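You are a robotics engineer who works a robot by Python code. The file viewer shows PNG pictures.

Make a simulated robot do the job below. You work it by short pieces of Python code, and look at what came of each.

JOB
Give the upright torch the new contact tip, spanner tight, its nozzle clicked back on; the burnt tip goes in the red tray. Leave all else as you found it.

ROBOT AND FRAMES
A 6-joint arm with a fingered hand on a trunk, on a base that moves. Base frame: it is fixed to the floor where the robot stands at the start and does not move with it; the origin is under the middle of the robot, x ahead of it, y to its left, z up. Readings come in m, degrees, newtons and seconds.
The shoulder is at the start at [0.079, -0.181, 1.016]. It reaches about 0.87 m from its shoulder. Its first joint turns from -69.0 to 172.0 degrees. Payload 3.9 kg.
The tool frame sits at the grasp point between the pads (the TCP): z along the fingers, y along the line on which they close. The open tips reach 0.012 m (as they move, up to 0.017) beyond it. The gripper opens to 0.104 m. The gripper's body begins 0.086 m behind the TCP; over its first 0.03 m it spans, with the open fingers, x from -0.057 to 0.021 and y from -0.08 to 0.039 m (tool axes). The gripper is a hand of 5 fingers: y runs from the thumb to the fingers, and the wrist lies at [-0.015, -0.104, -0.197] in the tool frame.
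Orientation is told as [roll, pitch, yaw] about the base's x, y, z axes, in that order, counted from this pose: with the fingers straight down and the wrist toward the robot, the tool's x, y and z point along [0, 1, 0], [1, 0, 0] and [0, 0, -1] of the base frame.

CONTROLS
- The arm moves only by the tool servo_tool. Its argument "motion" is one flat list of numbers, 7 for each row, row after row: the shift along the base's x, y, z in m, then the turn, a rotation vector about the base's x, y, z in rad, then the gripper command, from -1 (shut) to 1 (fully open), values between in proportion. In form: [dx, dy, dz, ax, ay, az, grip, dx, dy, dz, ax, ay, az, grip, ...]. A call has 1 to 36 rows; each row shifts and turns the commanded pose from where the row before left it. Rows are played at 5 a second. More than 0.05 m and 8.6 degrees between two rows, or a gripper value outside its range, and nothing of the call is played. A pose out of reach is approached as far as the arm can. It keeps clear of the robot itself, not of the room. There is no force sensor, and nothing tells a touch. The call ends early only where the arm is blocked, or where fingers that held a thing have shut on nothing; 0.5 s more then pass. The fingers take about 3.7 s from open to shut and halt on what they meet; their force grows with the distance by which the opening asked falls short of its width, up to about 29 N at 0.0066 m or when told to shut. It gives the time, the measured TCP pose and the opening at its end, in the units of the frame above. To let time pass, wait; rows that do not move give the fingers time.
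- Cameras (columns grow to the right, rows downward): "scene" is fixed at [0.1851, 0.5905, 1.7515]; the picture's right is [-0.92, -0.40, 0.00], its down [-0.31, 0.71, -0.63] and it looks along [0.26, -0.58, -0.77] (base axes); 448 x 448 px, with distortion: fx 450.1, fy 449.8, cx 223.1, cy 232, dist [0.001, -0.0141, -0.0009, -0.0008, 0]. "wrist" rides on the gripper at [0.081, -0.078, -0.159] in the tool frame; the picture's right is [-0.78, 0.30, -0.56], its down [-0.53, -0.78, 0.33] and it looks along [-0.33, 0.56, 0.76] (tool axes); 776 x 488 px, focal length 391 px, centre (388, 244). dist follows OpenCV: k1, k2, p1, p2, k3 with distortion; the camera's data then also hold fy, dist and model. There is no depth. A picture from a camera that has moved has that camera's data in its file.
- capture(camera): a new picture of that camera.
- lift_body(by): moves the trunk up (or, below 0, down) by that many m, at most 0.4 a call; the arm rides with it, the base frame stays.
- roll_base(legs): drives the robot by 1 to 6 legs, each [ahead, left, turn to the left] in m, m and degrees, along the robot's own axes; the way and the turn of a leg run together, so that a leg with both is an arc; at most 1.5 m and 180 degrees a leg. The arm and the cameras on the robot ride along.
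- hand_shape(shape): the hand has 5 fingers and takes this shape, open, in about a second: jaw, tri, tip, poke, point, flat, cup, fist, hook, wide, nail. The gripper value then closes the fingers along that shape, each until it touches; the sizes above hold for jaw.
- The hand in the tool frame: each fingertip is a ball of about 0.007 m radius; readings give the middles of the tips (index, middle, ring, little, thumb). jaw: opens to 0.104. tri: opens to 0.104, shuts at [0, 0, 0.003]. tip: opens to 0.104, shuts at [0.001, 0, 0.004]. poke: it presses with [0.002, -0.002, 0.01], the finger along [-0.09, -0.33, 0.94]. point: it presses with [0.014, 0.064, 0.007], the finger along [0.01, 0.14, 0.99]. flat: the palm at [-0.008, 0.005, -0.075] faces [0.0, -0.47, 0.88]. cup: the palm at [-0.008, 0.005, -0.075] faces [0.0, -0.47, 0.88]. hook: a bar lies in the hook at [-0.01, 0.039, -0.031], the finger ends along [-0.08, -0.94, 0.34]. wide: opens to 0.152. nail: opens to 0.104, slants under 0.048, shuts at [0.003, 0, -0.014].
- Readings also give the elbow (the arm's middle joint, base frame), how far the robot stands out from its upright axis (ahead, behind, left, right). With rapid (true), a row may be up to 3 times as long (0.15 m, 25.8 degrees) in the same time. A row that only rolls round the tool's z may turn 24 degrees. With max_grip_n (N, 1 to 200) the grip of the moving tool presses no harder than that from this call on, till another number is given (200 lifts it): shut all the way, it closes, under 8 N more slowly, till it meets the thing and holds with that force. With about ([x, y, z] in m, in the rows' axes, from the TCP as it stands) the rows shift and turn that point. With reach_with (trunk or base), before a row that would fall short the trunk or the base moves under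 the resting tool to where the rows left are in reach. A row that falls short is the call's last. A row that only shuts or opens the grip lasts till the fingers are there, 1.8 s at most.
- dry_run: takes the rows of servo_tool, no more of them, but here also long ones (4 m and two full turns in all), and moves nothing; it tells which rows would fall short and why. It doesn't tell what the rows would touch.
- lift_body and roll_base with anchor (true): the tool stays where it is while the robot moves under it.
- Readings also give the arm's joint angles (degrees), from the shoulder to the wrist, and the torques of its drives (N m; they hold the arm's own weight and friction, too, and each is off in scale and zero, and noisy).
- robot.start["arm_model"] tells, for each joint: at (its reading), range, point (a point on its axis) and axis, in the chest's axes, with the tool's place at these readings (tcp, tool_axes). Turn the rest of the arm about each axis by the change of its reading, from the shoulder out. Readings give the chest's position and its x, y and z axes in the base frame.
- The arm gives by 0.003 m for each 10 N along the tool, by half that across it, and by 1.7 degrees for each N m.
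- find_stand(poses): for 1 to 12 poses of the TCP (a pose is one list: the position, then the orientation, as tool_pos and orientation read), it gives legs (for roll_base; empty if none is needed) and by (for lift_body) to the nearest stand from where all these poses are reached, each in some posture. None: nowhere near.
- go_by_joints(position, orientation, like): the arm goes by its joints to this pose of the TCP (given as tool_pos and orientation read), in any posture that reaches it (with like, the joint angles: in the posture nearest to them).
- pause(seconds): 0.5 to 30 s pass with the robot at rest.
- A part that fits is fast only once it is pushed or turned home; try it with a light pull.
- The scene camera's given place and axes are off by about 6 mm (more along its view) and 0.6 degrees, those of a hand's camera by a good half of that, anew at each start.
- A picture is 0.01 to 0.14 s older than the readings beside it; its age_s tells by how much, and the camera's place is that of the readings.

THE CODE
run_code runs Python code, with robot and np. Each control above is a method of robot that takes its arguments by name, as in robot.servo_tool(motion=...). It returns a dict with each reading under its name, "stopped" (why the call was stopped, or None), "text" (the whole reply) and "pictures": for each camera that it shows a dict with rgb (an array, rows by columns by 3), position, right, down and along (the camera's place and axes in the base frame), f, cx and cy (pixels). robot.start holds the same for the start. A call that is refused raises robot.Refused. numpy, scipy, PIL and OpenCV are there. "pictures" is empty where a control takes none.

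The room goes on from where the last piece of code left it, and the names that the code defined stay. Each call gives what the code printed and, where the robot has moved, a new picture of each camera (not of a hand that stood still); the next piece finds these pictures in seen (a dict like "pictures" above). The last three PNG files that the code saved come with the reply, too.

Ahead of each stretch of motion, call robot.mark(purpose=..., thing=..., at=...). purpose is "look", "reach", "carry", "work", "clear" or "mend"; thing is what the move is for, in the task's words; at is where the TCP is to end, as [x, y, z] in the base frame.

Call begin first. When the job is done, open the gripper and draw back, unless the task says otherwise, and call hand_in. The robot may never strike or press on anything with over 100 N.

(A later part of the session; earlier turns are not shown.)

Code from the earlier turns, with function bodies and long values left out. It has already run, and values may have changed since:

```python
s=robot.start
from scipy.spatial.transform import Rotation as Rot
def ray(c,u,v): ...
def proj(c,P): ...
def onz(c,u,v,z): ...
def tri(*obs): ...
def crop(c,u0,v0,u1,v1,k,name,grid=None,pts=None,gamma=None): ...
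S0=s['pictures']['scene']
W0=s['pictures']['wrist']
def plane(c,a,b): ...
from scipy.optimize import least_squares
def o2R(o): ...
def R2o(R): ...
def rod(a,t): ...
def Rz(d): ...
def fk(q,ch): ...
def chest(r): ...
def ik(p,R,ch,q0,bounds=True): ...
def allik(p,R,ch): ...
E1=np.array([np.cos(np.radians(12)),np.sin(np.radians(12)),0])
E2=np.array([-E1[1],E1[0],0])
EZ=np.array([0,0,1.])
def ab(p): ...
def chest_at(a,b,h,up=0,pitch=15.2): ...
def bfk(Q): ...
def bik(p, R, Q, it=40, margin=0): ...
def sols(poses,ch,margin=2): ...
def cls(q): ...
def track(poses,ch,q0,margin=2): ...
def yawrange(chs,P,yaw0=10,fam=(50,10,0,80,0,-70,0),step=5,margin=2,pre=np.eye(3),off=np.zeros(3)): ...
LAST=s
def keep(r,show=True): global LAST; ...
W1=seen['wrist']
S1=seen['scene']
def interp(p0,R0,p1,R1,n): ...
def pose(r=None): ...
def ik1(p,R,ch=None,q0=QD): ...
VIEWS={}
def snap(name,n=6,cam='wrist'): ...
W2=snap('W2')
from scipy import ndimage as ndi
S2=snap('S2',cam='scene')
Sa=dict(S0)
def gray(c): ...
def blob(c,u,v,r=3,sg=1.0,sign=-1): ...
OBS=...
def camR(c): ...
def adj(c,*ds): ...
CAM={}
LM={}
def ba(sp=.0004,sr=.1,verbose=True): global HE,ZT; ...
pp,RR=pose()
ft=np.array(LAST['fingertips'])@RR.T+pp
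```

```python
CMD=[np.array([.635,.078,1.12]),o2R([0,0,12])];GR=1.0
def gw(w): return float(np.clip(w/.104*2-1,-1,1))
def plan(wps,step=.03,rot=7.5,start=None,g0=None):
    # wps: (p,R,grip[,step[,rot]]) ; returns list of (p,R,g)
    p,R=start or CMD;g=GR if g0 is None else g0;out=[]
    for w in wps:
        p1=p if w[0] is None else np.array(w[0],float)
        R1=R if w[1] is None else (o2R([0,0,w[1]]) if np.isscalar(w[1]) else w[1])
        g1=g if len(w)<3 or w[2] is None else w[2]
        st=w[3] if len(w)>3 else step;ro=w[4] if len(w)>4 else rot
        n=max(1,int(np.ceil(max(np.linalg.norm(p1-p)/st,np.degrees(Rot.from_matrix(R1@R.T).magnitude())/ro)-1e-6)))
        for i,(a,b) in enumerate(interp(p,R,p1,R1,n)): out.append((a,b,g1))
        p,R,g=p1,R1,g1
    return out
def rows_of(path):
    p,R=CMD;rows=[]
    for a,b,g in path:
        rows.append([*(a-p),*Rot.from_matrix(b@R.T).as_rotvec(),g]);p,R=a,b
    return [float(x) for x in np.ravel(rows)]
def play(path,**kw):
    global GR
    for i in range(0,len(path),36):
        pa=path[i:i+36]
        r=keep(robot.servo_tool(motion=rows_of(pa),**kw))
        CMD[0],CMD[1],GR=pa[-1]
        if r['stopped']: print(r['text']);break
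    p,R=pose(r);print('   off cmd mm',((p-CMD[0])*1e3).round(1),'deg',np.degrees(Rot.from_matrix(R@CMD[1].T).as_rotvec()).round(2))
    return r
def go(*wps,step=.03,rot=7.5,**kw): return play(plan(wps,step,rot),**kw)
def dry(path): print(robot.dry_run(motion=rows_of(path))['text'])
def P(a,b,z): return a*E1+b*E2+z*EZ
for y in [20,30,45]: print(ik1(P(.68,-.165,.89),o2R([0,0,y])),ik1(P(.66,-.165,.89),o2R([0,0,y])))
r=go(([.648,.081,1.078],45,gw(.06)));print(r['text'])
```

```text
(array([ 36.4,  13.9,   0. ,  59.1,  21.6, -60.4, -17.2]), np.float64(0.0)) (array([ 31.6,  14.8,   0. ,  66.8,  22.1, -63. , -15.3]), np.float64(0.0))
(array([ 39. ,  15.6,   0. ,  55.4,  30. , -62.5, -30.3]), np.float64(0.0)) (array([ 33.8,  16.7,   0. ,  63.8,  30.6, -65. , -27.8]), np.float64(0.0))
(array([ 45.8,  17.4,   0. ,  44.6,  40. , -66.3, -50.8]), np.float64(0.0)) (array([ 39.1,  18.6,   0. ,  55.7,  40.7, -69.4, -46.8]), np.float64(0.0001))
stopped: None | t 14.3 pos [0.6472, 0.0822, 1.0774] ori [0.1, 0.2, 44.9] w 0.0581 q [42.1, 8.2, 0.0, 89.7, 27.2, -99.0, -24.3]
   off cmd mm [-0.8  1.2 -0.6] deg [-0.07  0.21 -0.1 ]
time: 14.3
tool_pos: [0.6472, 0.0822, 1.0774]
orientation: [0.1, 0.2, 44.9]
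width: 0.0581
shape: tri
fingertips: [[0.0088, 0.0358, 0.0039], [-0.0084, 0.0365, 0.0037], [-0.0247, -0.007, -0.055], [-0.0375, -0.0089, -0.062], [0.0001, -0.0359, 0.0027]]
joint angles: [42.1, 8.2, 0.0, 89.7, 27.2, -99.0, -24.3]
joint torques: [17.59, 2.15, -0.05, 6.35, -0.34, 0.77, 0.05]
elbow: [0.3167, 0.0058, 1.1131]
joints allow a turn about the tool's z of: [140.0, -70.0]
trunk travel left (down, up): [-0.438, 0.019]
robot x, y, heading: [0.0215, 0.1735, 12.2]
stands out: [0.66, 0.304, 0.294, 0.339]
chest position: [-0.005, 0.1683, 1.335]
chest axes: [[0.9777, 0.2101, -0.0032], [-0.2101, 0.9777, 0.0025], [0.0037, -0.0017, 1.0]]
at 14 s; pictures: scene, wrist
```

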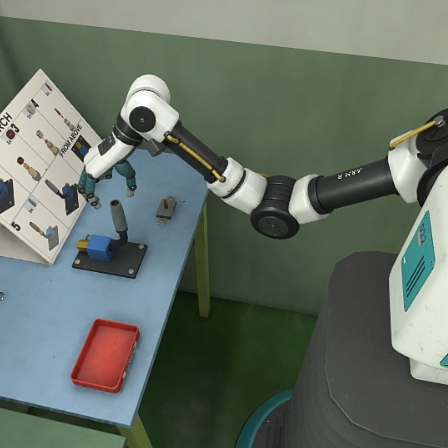

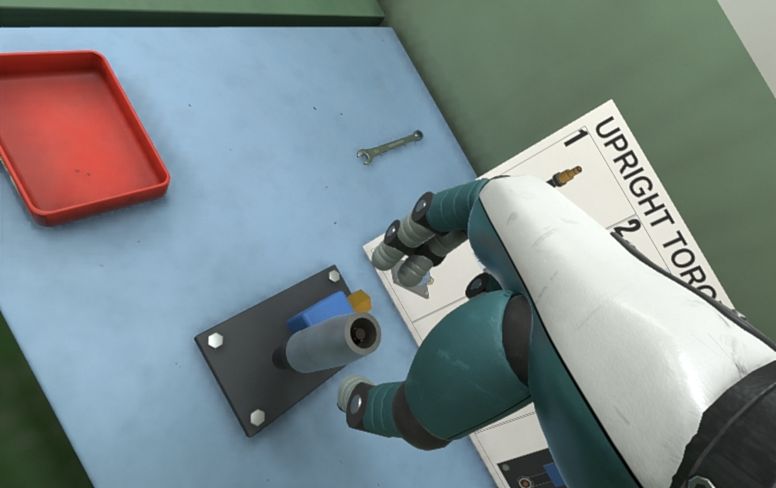

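```python
def bluemask(c):
    a=c['rgb'].astype(int)
    m=(a[...,2]>a[...,0]+25)&(a[...,2]>a[...,1]+8)&(a[...,0]>75)&(a[...,2]<a[...,0]+75)
    m=ndi.binary_closing(m,iterations=3);return ndi.binary_erosion(m,iterations=5)
def addview(name,new=True,r=5,thr=2.5):
    c=VIEWS[name];cc=adj(c,HE);m=bluemask(c);o={}
    for k in LM:
        if k[0]!='k':continue
        if (LM[k]-cc['position'])@cc['along']<.05: continue
        u,v=proj(cc,LM[k])
        if not(8<u<768 and 8<v<480) or not m[int(v),int(u)]:continue
        b=blob(c,u,v,r=r)
        if b and b[2]>thr:o[k]=b[:2]
    if new:
        blob(c,50,50);d=-c[('dog',1.0)]
        pk=(d==ndi.maximum_filter(d,11))&(d>5)&m
        known=proj(cc,np.array([LM[k] for k in LM if k[0]=='k']))
        n=max(int(k[1:]) for v in OBS for k in OBS[v] if k[0]=='k')
        for y,x in zip(*np.nonzero(pk)):
            if np.linalg.norm(known-[x,y],axis=1).min()>9:
                b=blob(c,x,y)
                if b: n+=1;o['k%d'%n]=b[:2]
    OBS[name]=o;return o
def samp(img,uv): return ndi.map_coordinates(img,[uv[...,1],uv[...,0]],order=1,mode='nearest')
def fitcirc(c,C,r,sign=1,th=None,rng=2.5,img=None,n=np.array([0,0,1.]),it=4,fixr=False):
    # circle in plane through C with normal n; sign=+1: brighter outside
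    g=ndi.gaussian_filter(gray(c) if img is None else img,.5);C=np.array(C,float)
    th=np.radians(np.arange(0,360,6) if th is None else np.array(th))
    e1=np.cross([0,1,0],n);e1/=np.linalg.norm(e1);e2=np.cross(n,e1)
    for _ in range(it):
        D=np.outer(np.cos(th),e1)+np.outer(np.sin(th),e2)
        uv=proj(c,C+r*D);tg=proj(c,C+r*D+1e-5*np.cross(n,D))-uv;nn=np.stack([tg[:,1],-tg[:,0]],1);nn/=np.linalg.norm(nn,axis=1,keepdims=True)
        nn*=np.sign(((uv-proj(c,C))*nn).sum(1))[:,None]
        ss=np.arange(-rng,rng+.01,.1);pts=uv[:,None]+ss[None,:,None]*nn[:,None]
        gr=sign*(samp(g,pts+.6*nn[:,None])-samp(g,pts-.6*nn[:,None]))
        w=np.clip(gr-.6*gr.max(1,keepdims=True),0,None)+1e-9;so=(w*ss).sum(1)/w.sum(1);E=uv+so[:,None]*nn
        X=[]
        for u,v in E:
            o,d=ray(c,u,v);X.append(o+d*((C-o)@n)/(d@n))
        X=(np.array(X)-C)@np.array([e1,e2]).T
        f=least_squares(lambda x:np.linalg.norm(X-x[:2],axis=1)-(r if fixr else x[2]),[0,0,r],loss='soft_l1',f_scale=1e-4,x_scale=1e-3)
        C=C+f.x[0]*e1+f.x[1]*e2;r=r if fixr else f.x[2]
    return C,r,float(np.std(f.fun))
W3=snap('W3');print(list(addview('W3')))
for n in ['W2','W3']:
    cc=adj(VIEWS[n],HE)
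    C,r_,sd=fitcirc(cc,onz(cc,*{'W2':(336,321.5),'W3':(364,333)}[n],1.0584),.008);print(C,r_,sd,proj(cc,C));OBS[n]['top']=tuple(proj(cc,C))
ba()
pp,RR=pose();print(RR.T@(W3['position']-pp),RR.T@camR(W3))
print(LAST['pictures']['wrist']['position'],W3['position'],LAST['pictures']['wrist']['along'],W3['along'])
ft=np.array(LAST['fingertips'])@RR.T+pp
crop(W3,270,220,450,440,6,'a.png',grid=10,pts=proj(CAM['W3'],ft))
```

```text
['k4', 'k5', 'k6', 'k7', 'k8', 'k9', 'k10', 'k11', 'k12', 'k14']
[0.6457 0.0795 1.0584] 0.00787065436617418 5.127046600189964e-05 [336.4214 321.2953]
[0.6451 0.077  1.0584] 0.007850343038294794 5.112575356267435e-05 [363.1297 332.4535]
cost 13.6 n 58 HE mm [ 1.5211 -2.1133  1.9883] deg [-0.1152  0.1198  0.4147] sd [1.8673 1.5432 2.4342] zt 0.8508 0.0032
S 12 [-1.18 -1.05  1.21] [0.23 0.66 0.22] med 0.11 []
W0 3 [-0.   -0.04 -0.04] [ 0.04 -0.01  0.03] med 0.04 []
W1 12 [0.13 0.07 0.02] [-0.06 -0.07  0.06] med 0.13 []
W2 16 [-0.18  0.13  0.25] [-0.01  0.01 -0.01] med 0.05 []
W3 11 [ 0.07 -0.19 -0.19] [ 0.03  0.08 -0.05] med 0.05 []
b1 [0.6243 0.1129 0.8651] [1.5 1.3 3.3]
b2 [0.6391 0.0384 0.8657] [1.6 1.4 3.4]
b3 [0.7576 0.1393 0.8651] [2.  1.5 3.8]
top [0.6493 0.0786 1.0578] [1.3 1.3 3.1]
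cn [ 0.604  -0.3477  0.8493] [2.5 1.7 3.5]
bd [ 1.0453 -0.2137  1.1165] [2.5 2.  3.4]
b4 [0.7723 0.0651 0.865 ] [2.  1.5 3.7]
[ 0.08   -0.0782 -0.1583] [[-0.7763 -0.5341 -0.3347]
 [ 0.295  -0.7771  0.556 ]
 [-0.5571  0.3329  0.7608]]
Traceback (most recent call last):
  File "code19", line 51, in <module>
    print(LAST['pictures']['wrist']['position'],W3['position'],LAST['pictures']['wrist']['along'],W3['along'])
          ~~~~~~~~~~~~~~~~^^^^^^^^^
KeyError: 'wrist'
at 14 s; pictures: none, as the robot has not moved
```

```python
print(seen['wrist']['position'],W3['position'],seen['wrist']['along'],W3['along'])
ft=np.array(LAST['fingertips'])@RR.T+pp
def circ(C,r,n=40,R=np.eye(3)):
    t=np.linspace(0,2*np.pi,n,endpoint=False);return np.array(C)+r*np.stack([np.cos(t),np.sin(t),0*t],1)@R.T
Tn=LM['top']
pts=np.r_[ft,circ(Tn,.011),circ(Tn-[0,0,.025],.014),circ(Tn-[0,0,.078],.014)]
crop(W3,270,220,450,440,6,'a.png',grid=10,pts=proj(CAM['W3'],pts))
S3=snap('tmp',cam='scene')
crop(S3,70,160,160,250,11,'b.png',grid=10,pts=proj(CAM['S'],pts))
```

```text
[0.5359 0.0839 1.2361] [0.5359 0.0839 1.2361] [ 0.6272  0.1545 -0.7633] [ 0.6272  0.1545 -0.7633]
at 14 s; pictures: a.png, b.png
```

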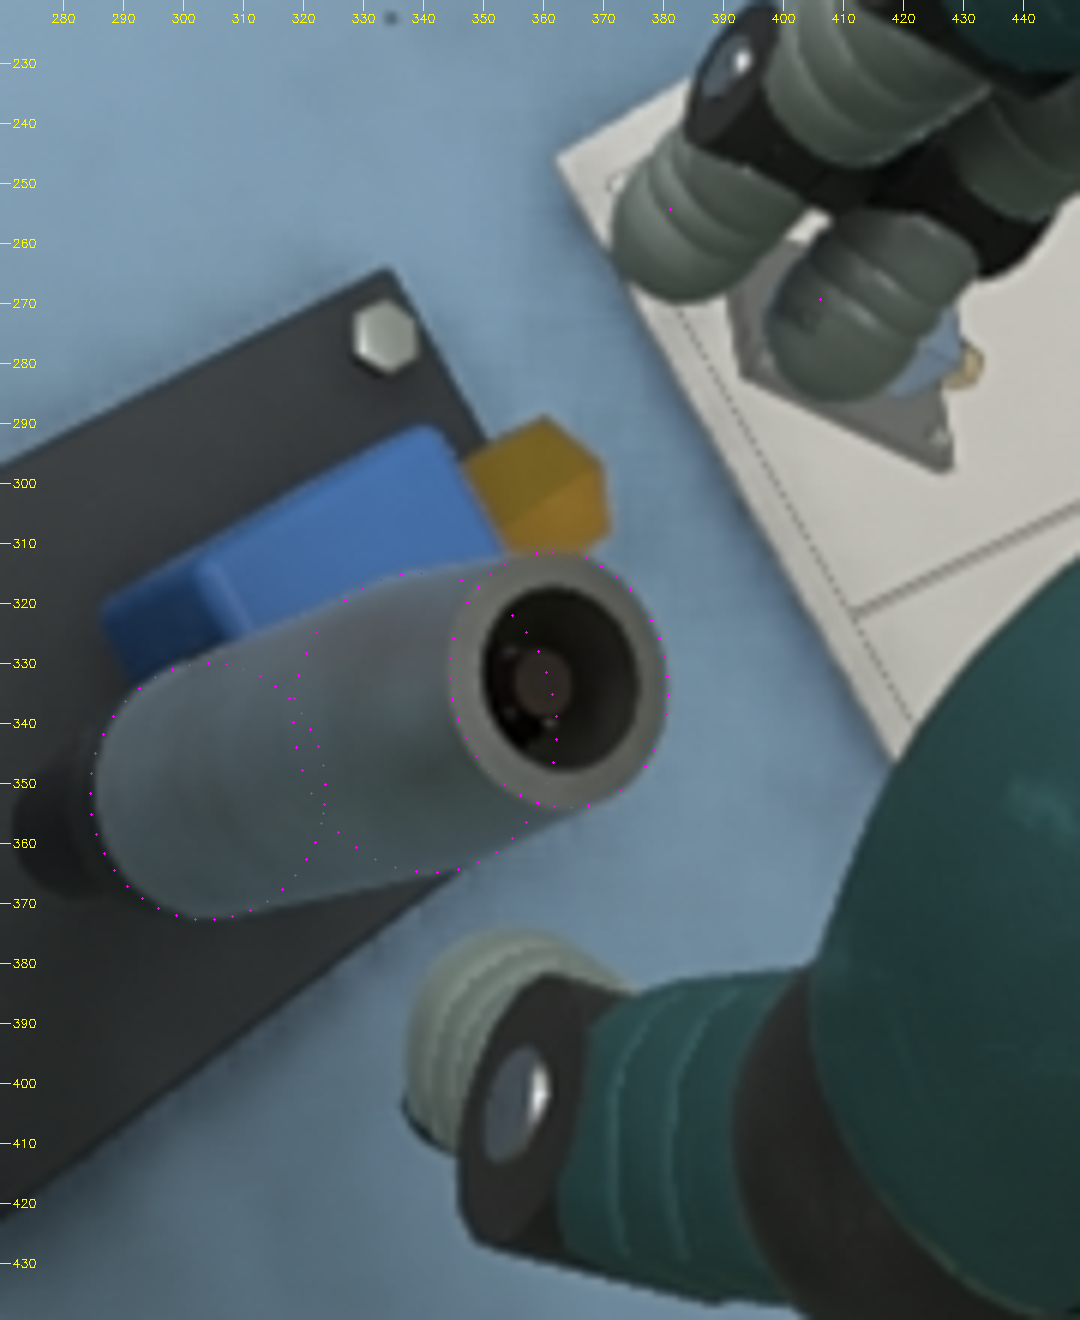

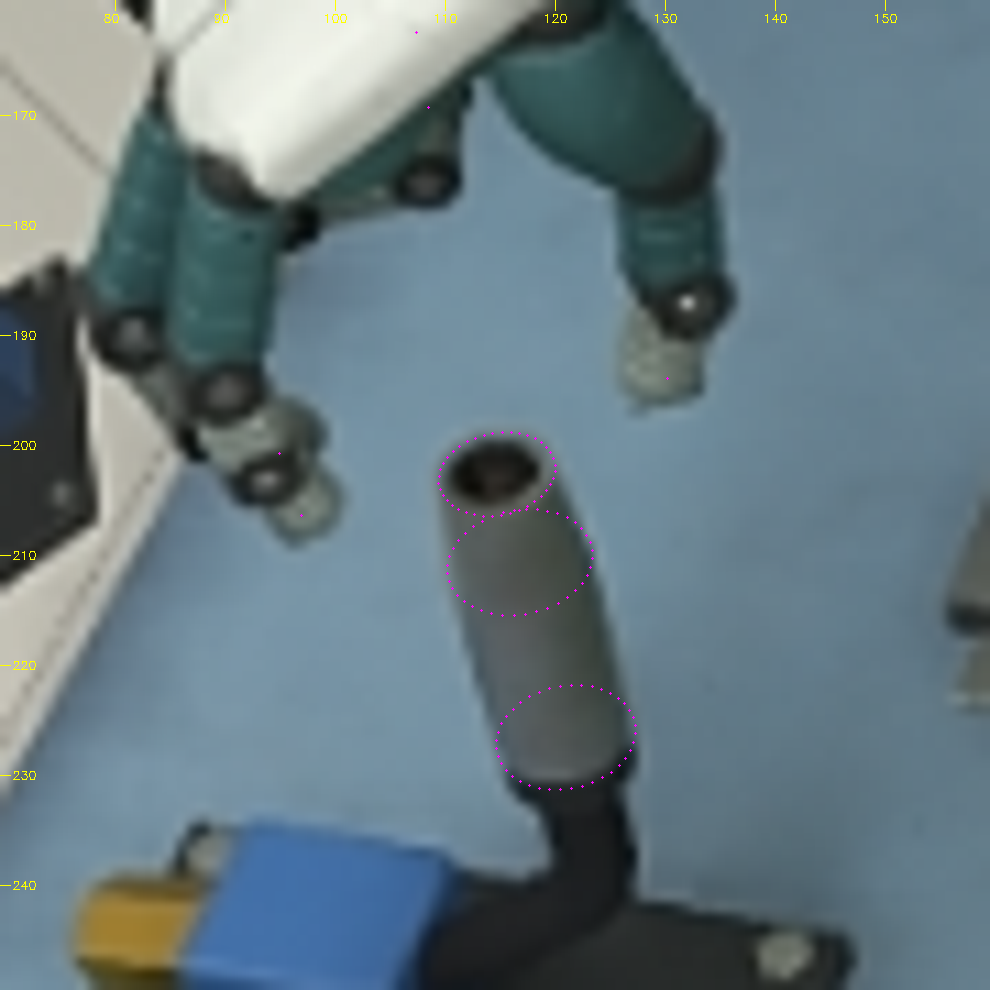

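```python
robot.mark(purpose='reach',thing='nozzle of the upright torch',at=[.649,.080,1.027])
r=go(([.649,.0798,1.027],25,gw(.04),.015))
print(r['fingertips'])
W4=snap('W4');print(list(addview('W4')))
cc=adj(W4,HE)
C,r_,sd=fitcirc(cc,LM['top'],.008);print(C,r_,sd,proj(cc,C))
pp,RR=pose();print(RR.T@(W4['position']-pp),RR.T@camR(W4))
ft=np.array(LAST['fingertips'])@RR.T+pp
crop(W4,290,230,470,440,6,'a.png',grid=10,pts=proj(cc,np.r_[ft,circ(C,r_)]))
```

```text
stopped: None | t 15.6 pos [0.6495, 0.0797, 1.0271] ori [0.3, 0.1, 24.9] w 0.0397 q [35.0, 3.2, 0.0, 90.4, 11.0, -89.0, -10.3]
   off cmd mm [ 0.5 -0.1  0.1] deg [ 0.23  0.22 -0.1 ]
[[0.0088, 0.0265, 0.0039], [-0.0075, 0.0271, 0.0036], [-0.0247, -0.007, -0.055], [-0.0375, -0.0089, -0.062], [-0.0002, -0.0268, 0.003]]
['k4', 'k5', 'k6', 'k7', 'k8', 'k9', 'k10', 'k11', 'k12', 'k14']
[0.6486 0.0782 1.0578] 0.00793591852617027 0.00011914991384521046 [420.9117 310.0492]
[ 0.0811 -0.079  -0.1583] [[-0.7763 -0.5352 -0.333 ]
 [ 0.2964 -0.7762  0.5565]
 [-0.5563  0.3333  0.7612]]
at 16 s; pictures: scene, wrist, a.png
```

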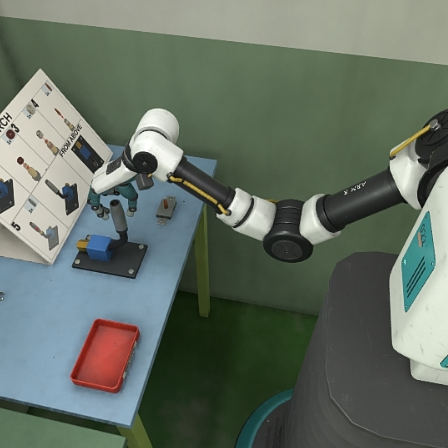

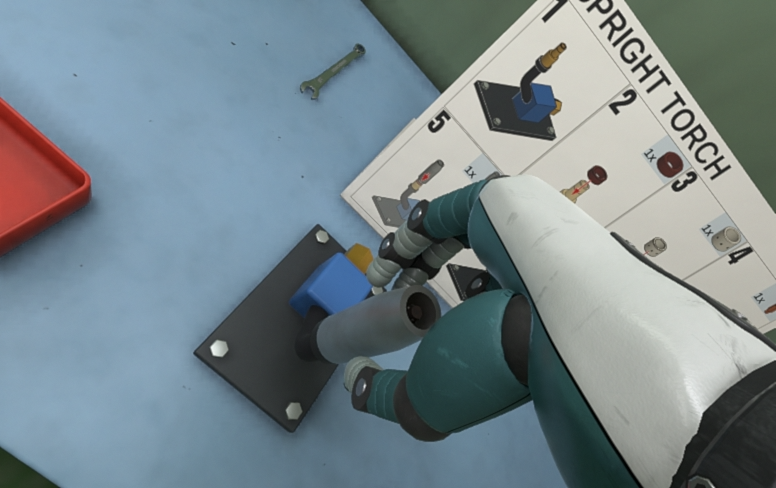

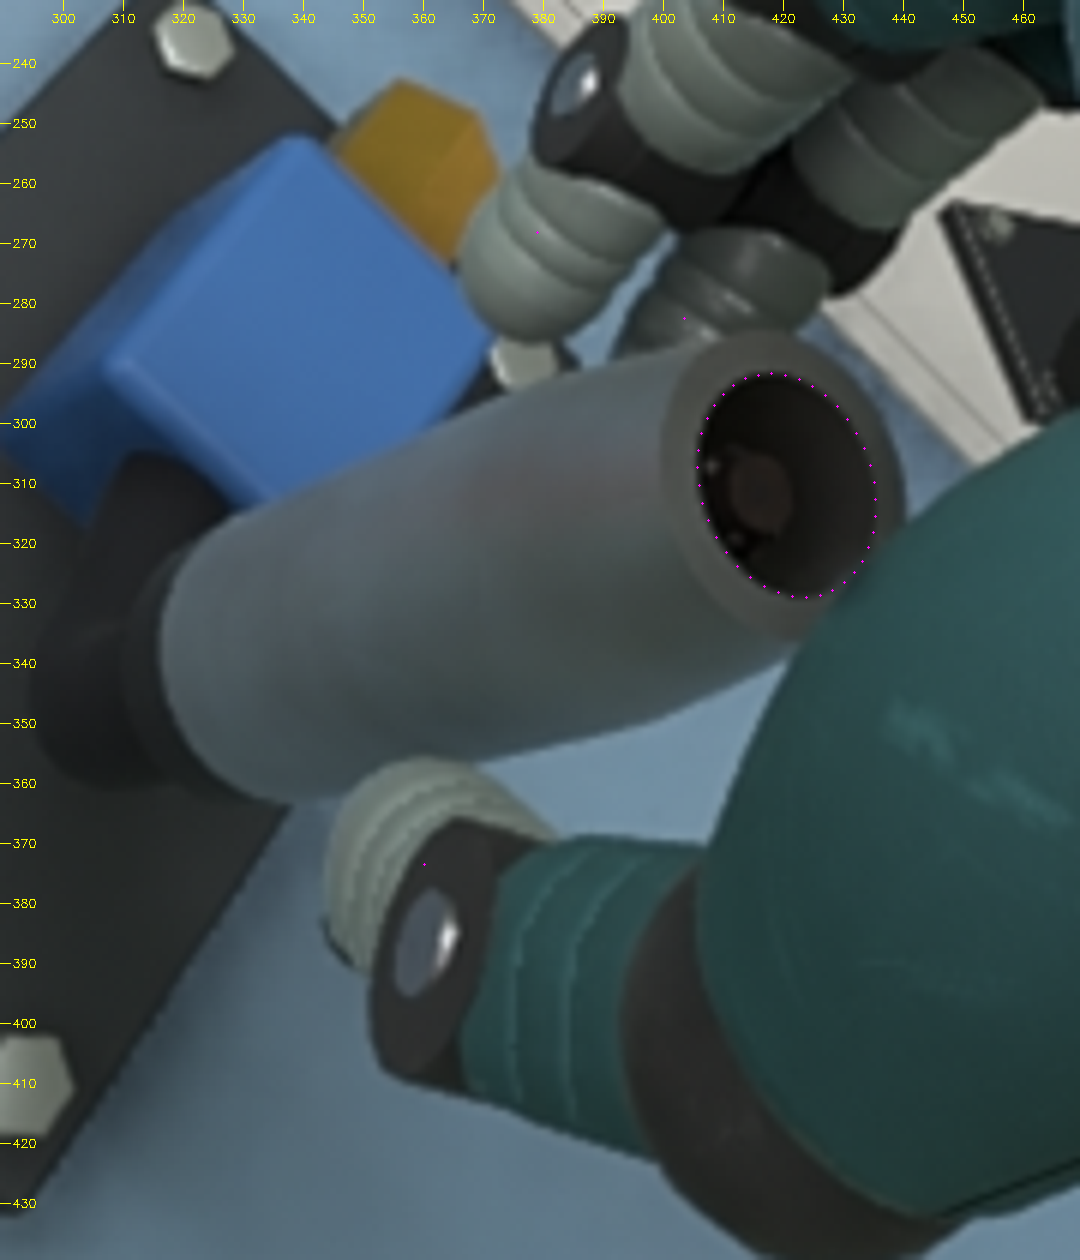

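```python
OBS['W4']['top']=tuple(proj(cc,C))
r=play([(CMD[0],CMD[1],-1.0)],max_grip_n=200)
print(r['fingertips'],r['joint torques'])
W5=snap('W5');print(list(addview('W5')))
cc=adj(W5,HE)
C,r_,sd=fitcirc(cc,LM['top'],.008);print(C,r_,sd,proj(cc,C));OBS['W5']['top']=tuple(proj(cc,C))
pp,RR=pose();print(RR.T@(W5['position']-pp),RR.T@camR(W5))
ft=np.array(LAST['fingertips'])@RR.T+pp;print(ft)
ba()
crop(W5,290,230,470,440,6,'a.png',grid=10,pts=proj(cc,np.r_[ft,circ(C,r_)]))
```

```text
stopped: None | t 17.3 pos [0.6489, 0.0785, 1.0276] ori [0.3, -0.1, 25.1] w 0.0208 q [35.0, 3.4, 0.0, 90.4, 11.1, -89.1, -10.4]
   off cmd mm [-0.1 -1.3  0.6] deg [0.31 0.04 0.1 ]
[[0.0102, 0.0159, 0.0037], [-0.0078, 0.0183, 0.0025], [-0.0246, -0.0072, -0.061], [-0.036, -0.0071, -0.0672], [0.0007, -0.0174, 0.0021]] [16.66, 0.94, -0.07, 6.75, -0.66, 0.75, 0.04]
['k4', 'k5', 'k6', 'k7', 'k8', 'k9', 'k10', 'k11', 'k12', 'k14']
[0.6511 0.0785 1.0578] 0.008003853870698336 0.00016914357713098877 [421.211  308.6627]
[ 0.0818 -0.0757 -0.1581] [[-0.7756 -0.5343 -0.3362]
 [ 0.2958 -0.7781  0.5541]
 [-0.5576  0.3303  0.7615]]
[[0.659  0.0945 1.024 ]
 [0.6688 0.0792 1.0251]
 [0.6529 0.0528 1.0885]
 [0.6578 0.0425 1.0946]
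 [0.6328 0.0718 1.0255]]
cost 25.9 n 102 HE mm [ 1.665  -1.5108  2.1537] deg [-0.0383  0.1689  0.4314] sd [1.8549 1.489  2.4364] zt 0.8506 0.0031
W0 3 [-0.   -0.01 -0.01] [ 0.01 -0.01  0.02] med 0.03 []
W1 12 [0.11 0.07 0.03] [-0.1  -0.08  0.06] med 0.14 []
W2 16 [-0.07 -0.06  0.42] [-0.02  0.02  0.01] med 0.06 []
W3 11 [ 0.17 -0.24 -0.03] [-0.01  0.1  -0.07] med 0.07 []
W4 11 [ 0.24 -0.19 -0.  ] [ 0.27  0.08 -0.08] med 0.09 []
W5 11 [-0.45  0.43 -0.35] [-0.05 -0.1   0.09] med 0.06 []
b1 [0.625  0.1124 0.8649] [1.4 1.3 3.3]
b2 [0.6398 0.0379 0.8655] [1.5 1.3 3.3]
b3 [0.7585 0.1389 0.8649] [1.9 1.4 3.8]
top [0.6496 0.0782 1.0581] [1.2 1.2 3.1]
cn [ 0.6048 -0.3484  0.849 ] [2.4 1.6 3.4]
bd [ 1.0459 -0.2144  1.1169] [2.3 1.9 3.3]
b4 [0.7732 0.0647 0.8649] [1.9 1.4 3.7]
at 17 s; pictures: scene, wrist, a.png
```

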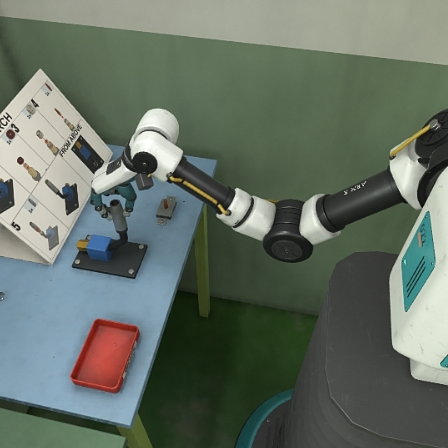

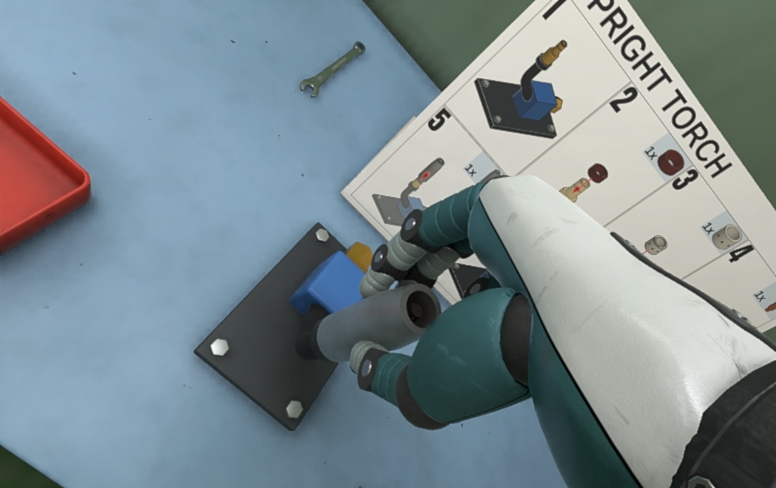

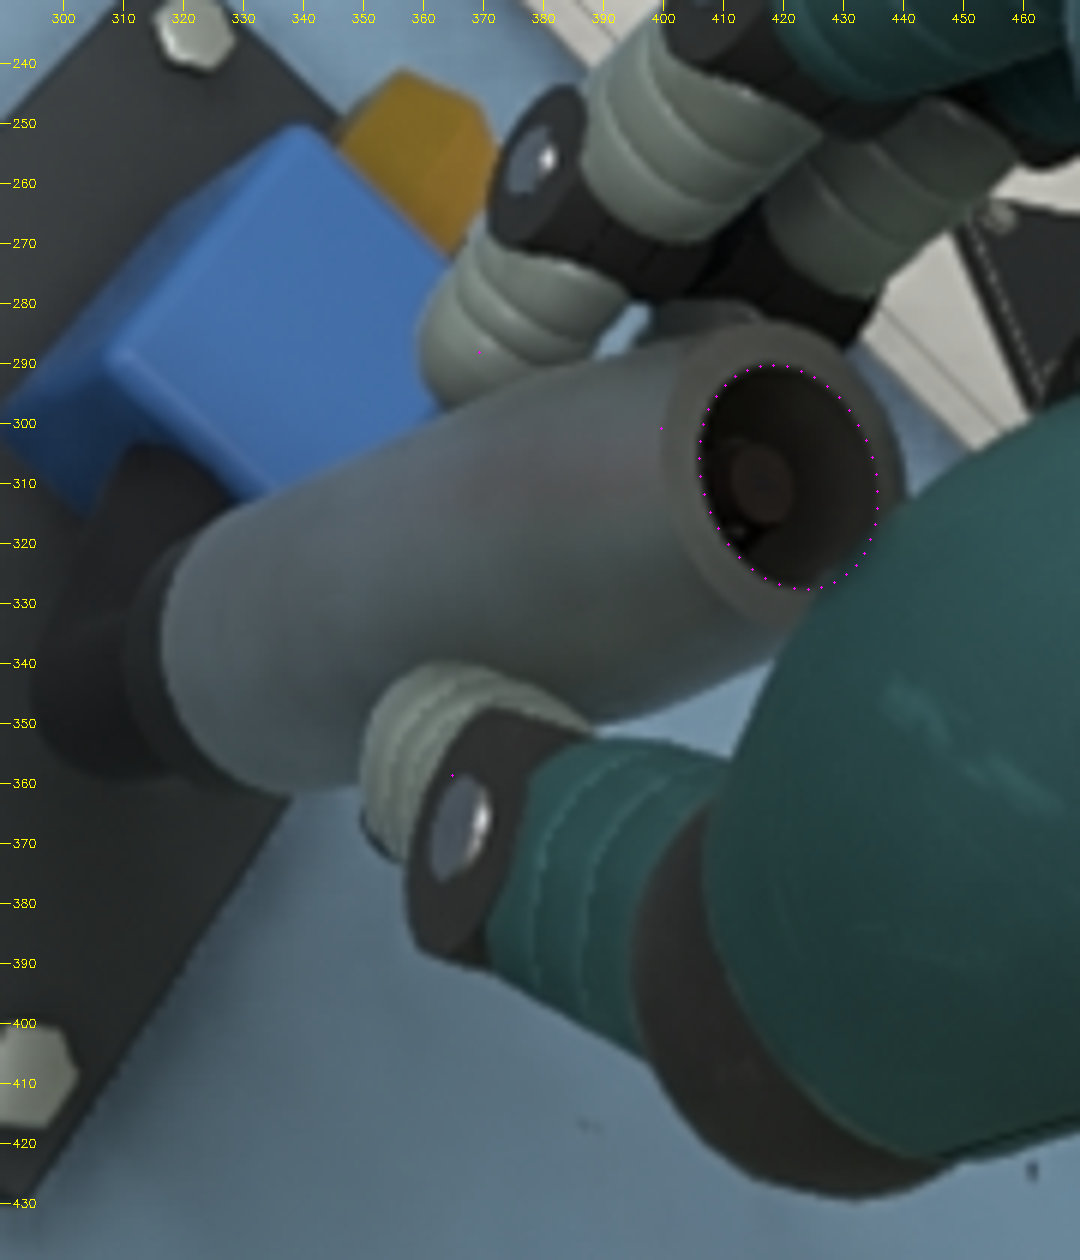

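```python
robot.mark(purpose='work',thing='nozzle',at=[.649,.080,1.125])
r=go(([.6492,.0795,1.052],None,-1,.003))
print(r['fingertips'],r['joint torques'])
W6=snap('W6')
crop(W6,260,230,470,440,5,'a.png',grid=10,gamma=.8)
```

```text
stopped: None | t 19.5 pos [0.6487, 0.0808, 1.0514] ori [0.3, 0.0, 25.1] w 0.0176 q [37.1, 3.3, 0.0, 92.0, 11.1, -92.7, -9.8]
   off cmd mm [-0.5  1.3 -0.6] deg [0.27 0.13 0.1 ]
[[0.0082, 0.0166, 0.0042], [-0.0093, 0.0166, 0.0039], [-0.0248, -0.0043, -0.0665], [-0.037, -0.0065, -0.07], [-0.0003, -0.0177, 0.0022]] [17.94, 1.57, -0.11, 6.7, -0.56, 0.77, 0.02]
at 20 s; pictures: scene, wrist, a.png
```

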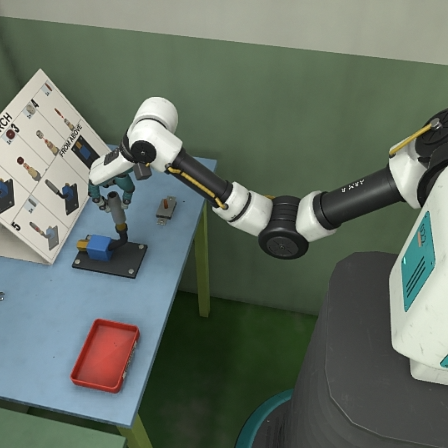

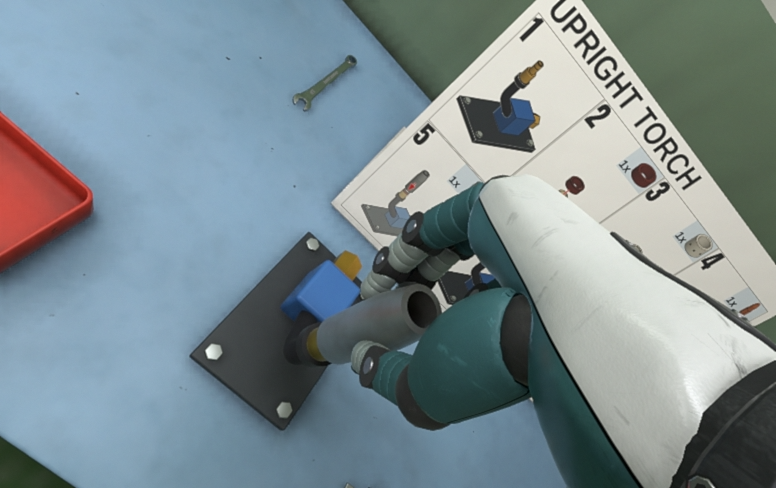

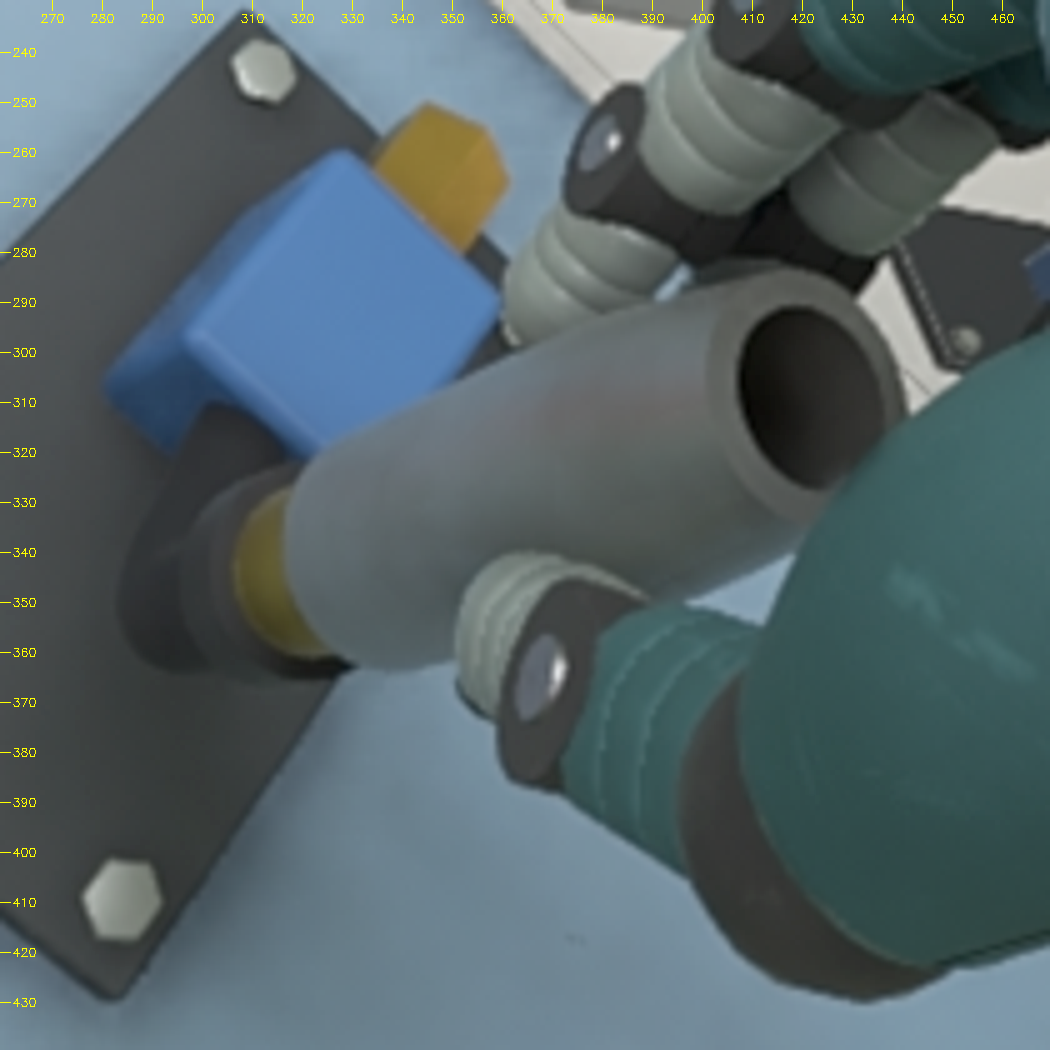

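```python
NP=P(.67,-.168,0)
robot.mark(purpose='carry',thing='nozzle',at=[NP[0],NP[1],.898])
r=go(([.6492,.0793,1.116],None,-1,.009),(P(.658,-.095,1.118),25,-1,.02))
print(r['fingertips'],r['joint torques'])
W7=snap('W7');S7=snap('S7',cam='scene')
u,v=proj(adj(W7,HE),[.6496,.0782,1.02])
crop(W7,u-55,v-45,u+55,v+45,10,'a.png',grid=10,gamma=.7)
crop(S7,95,190,140,245,18,'b.png',grid=10,gamma=.7)
```

```text
stopped: None | t 22.0 pos [0.6635, 0.044, 1.1183] ori [0.3, -0.1, 25.1] w 0.0176 q [45.0, 9.3, 0.0, 91.3, 17.3, -99.8, -8.7]
   off cmd mm [0.1 0.1 0.3] deg [0.31 0.04 0.1 ]
[[0.0082, 0.0166, 0.0042], [-0.0093, 0.0166, 0.0039], [-0.0248, -0.0043, -0.0665], [-0.037, -0.0065, -0.07], [-0.0003, -0.0177, 0.0022]] [18.11, 2.25, -0.11, 6.32, -0.56, 0.82, 0.0]
at 22 s; pictures: scene, wrist, a.png, b.png
```

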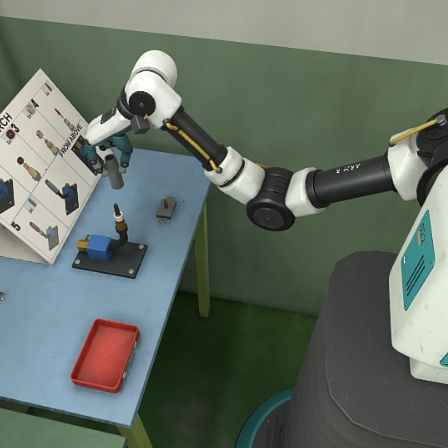

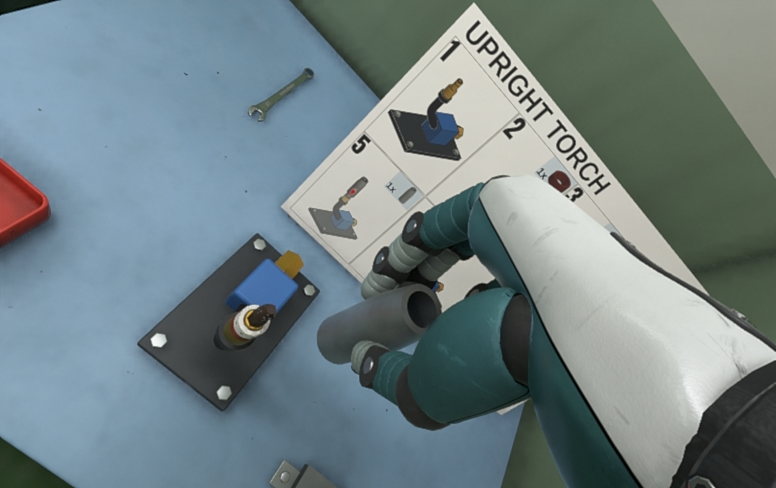

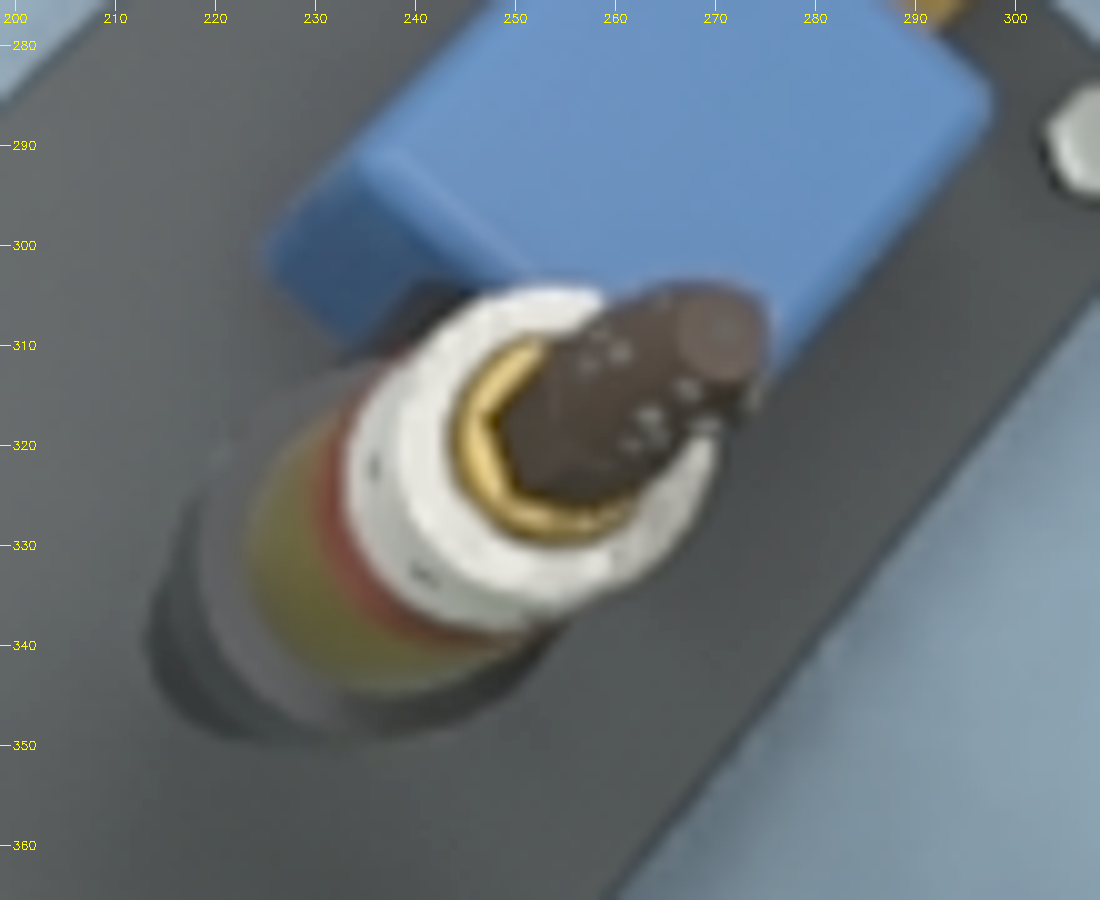

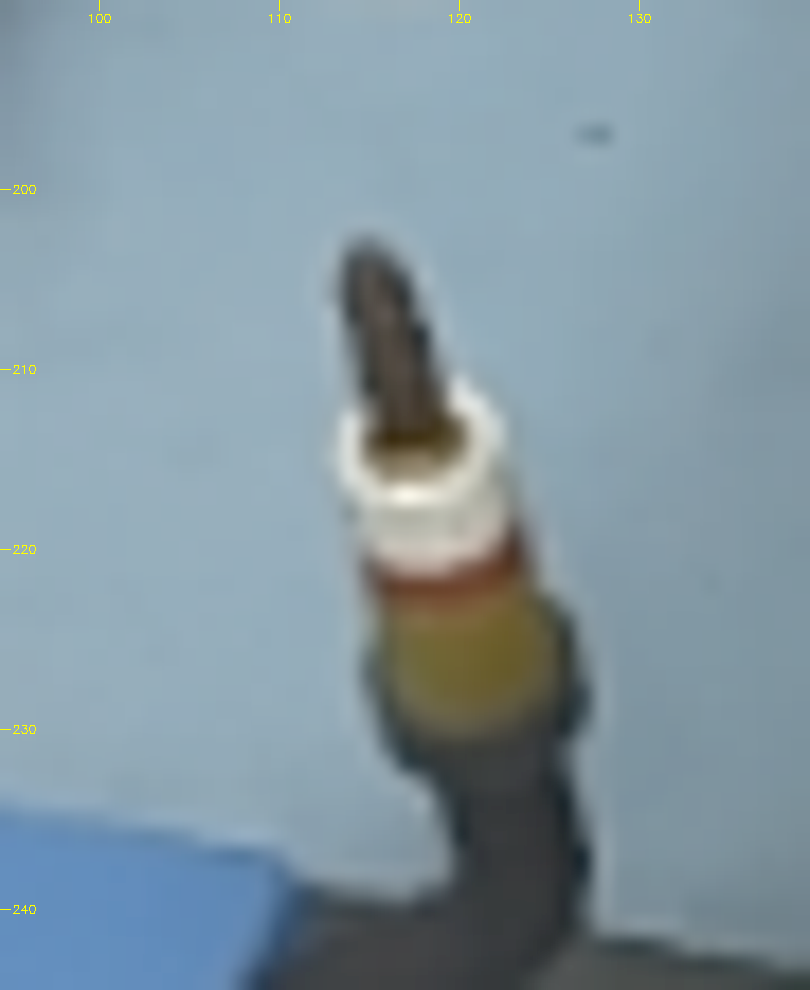

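```python
addview('W6');addview('W7');ba()
# nominal hand-eye from all readings
def nominal():
    ps=[];Rs=[]
    for k,c in VIEWS.items():
        if 'read' in c and c['f']==391:
            pp,RR=pose(c['read']);ps.append(RR.T@(c['position']-pp));Rs.append(RR.T@camR(c))
    return np.mean(ps,0),Rot.from_matrix(Rs).mean().as_matrix(),len(ps)
print(nominal())
HP=np.array([.081,-.078,-.1587]);HR=nominal()[1]
def camat(p,R):
    Rc=R@HR;return adj(dict(position=np.array(p)+R@HP,right=Rc[:,0],down=Rc[:,1],along=Rc[:,2],f=391.,cx=388.,cy=244.),HE)
def toolof(c):
    Rc=camR(c)@Rot.from_rotvec(HE[3:]).as_matrix().T;pc=c['position']-Rc@HE[:3];R=Rc@HR.T;return pc-R@HP,R
NT=tri((CAM['S'],164.8,199.5),(CAM['W1'],283.2,217),(CAM['W2'],393,466.5));print(NT,ab(NT[0]))
for z in [1.05,1.0,.97,.95,.93,.9]:
    c=camat([NP[0],NP[1],z],o2R([0,0,25]));print(z,proj(c,[.6496,.0782,1.03]),proj(c,NT[0]),ab(c['position']))
print(ab(LM['top']))
for n in ['W4','W5','W6','W7']:
    p_,R_=toolof(CAM[n]);print(n,p_,R2o(R_),VIEWS[n]['read']['tool_pos'])
for uv in [(284,460),(270,481),(306,463)]: print(ab(onz(CAM['W7'],*uv,ZT+.003)))
```

```text
cost 36.9 n 146 HE mm [ 1.7551 -1.5639  2.0336] deg [-0.0198  0.2174  0.3969] sd [1.8516 1.4777 2.4222] zt 0.8511 0.0031
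W2 16 [-0.11 -0.07  0.24] [ 0.    0.01 -0.01] med 0.08 []
W3 11 [ 0.2  -0.3  -0.18] [-0.01  0.07 -0.1 ] med 0.08 []
W4 11 [ 0.26 -0.24 -0.18] [ 0.28  0.07 -0.1 ] med 0.07 []
W5 11 [-0.43  0.38 -0.54] [-0.04 -0.11  0.07] med 0.08 []
W6 10 [ 0.06 -0.41  0.18] [-0.02  0.03  0.08] med 0.05 []
W7 12 [-0.12  0.72  0.58] [-0.06  0.03  0.  ] med 0.1 []
b1 [0.6252 0.1123 0.8653] [1.4 1.2 3.3]
b2 [0.6401 0.0378 0.866 ] [1.5 1.3 3.3]
b3 [0.7586 0.1389 0.8655] [1.8 1.3 3.7]
top [0.6497 0.0782 1.0585] [1.2 1.2 3. ]
cn [ 0.6057 -0.3486  0.8494] [2.4 1.5 3.3]
bd [ 1.0462 -0.2139  1.1178] [2.3 1.9 3.3]
b4 [0.7734 0.0647 0.8655] [1.9 1.4 3.6]
(array([ 0.0812, -0.0778, -0.1586]), array([[-0.7763, -0.5344, -0.3343],
       [ 0.2959, -0.7772,  0.5553],
       [-0.5566,  0.3322,  0.7615]]), 6)
(array([ 0.6466, -0.1059,  0.8936]), [0.0008, 0.0003, 0.0006]) [ 0.6105 -0.238   0.8936]
1.05 [158.9773 197.7351] [291.6783 484.9719] [ 0.5788 -0.1072  1.2086]
1.0 [175.5095 135.0714] [320.9082 495.4186] [ 0.5788 -0.1072  1.1586]
0.97 [190.9069  76.7092] [343.1878 503.3812] [ 0.5788 -0.1072  1.1286]
0.95 [205.2823  22.2203] [360.7326 509.6517] [ 0.5788 -0.1072  1.1086]
0.93 [225.1415 -53.0541] [381.02   516.9024] [ 0.5788 -0.1072  1.0886]
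0.9 [ 274.8269 -241.3818] [418.1867 530.1857] [ 0.5788 -0.1072  1.0586]
[ 0.6518 -0.0586  1.0585]
W4 [0.6496 0.0803 1.0275] [ 0.317  -0.1732 25.1828] [0.6495, 0.0797, 1.0271]
W5 [0.6494 0.0799 1.0269] [ 0.309   0.0348 25.0047] [0.6489, 0.0785, 1.0276]
W6 [0.6487 0.0806 1.0518] [ 0.2774  0.0096 25.0134] [0.6487, 0.0808, 1.0514]
W7 [0.6633 0.0445 1.1185] [ 0.2444 -0.0149 25.0224] [0.6635, 0.044, 1.1183]
[ 0.622  -0.1874  0.8541]
[ 0.6012 -0.1868  0.8541]
[ 0.6317 -0.2091  0.8541]
at 22 s; pictures: none, as the robot has not moved
```

```python
r=go((P(.667,-.15,1.09),25,-1,.022),([NP[0],NP[1],1.04],25,-1,.028),([NP[0],NP[1],.962],25,-1,.022))
W8=snap('W8',10);print(list(addview('W8')))
u,v=proj(adj(W8,HE),[.6496,.0782,1.025])
crop(W8,u-55,v-75,u+55,v+65,8,'a.png',grid=10,gamma=.6)
```

```text
stopped: None | t 24.3 pos [0.6888, -0.0245, 0.9633] ori [0.3, -0.1, 25.1] w 0.0171 q [35.9, 17.1, 0.0, 73.8, 25.8, -74.8, -17.3]
   off cmd mm [-1.5  0.5  1.3] deg [0.31 0.04 0.1 ]
['k10', 'k12', 'k15', 'k16']
at 24 s; pictures: scene, wrist, a.png
```

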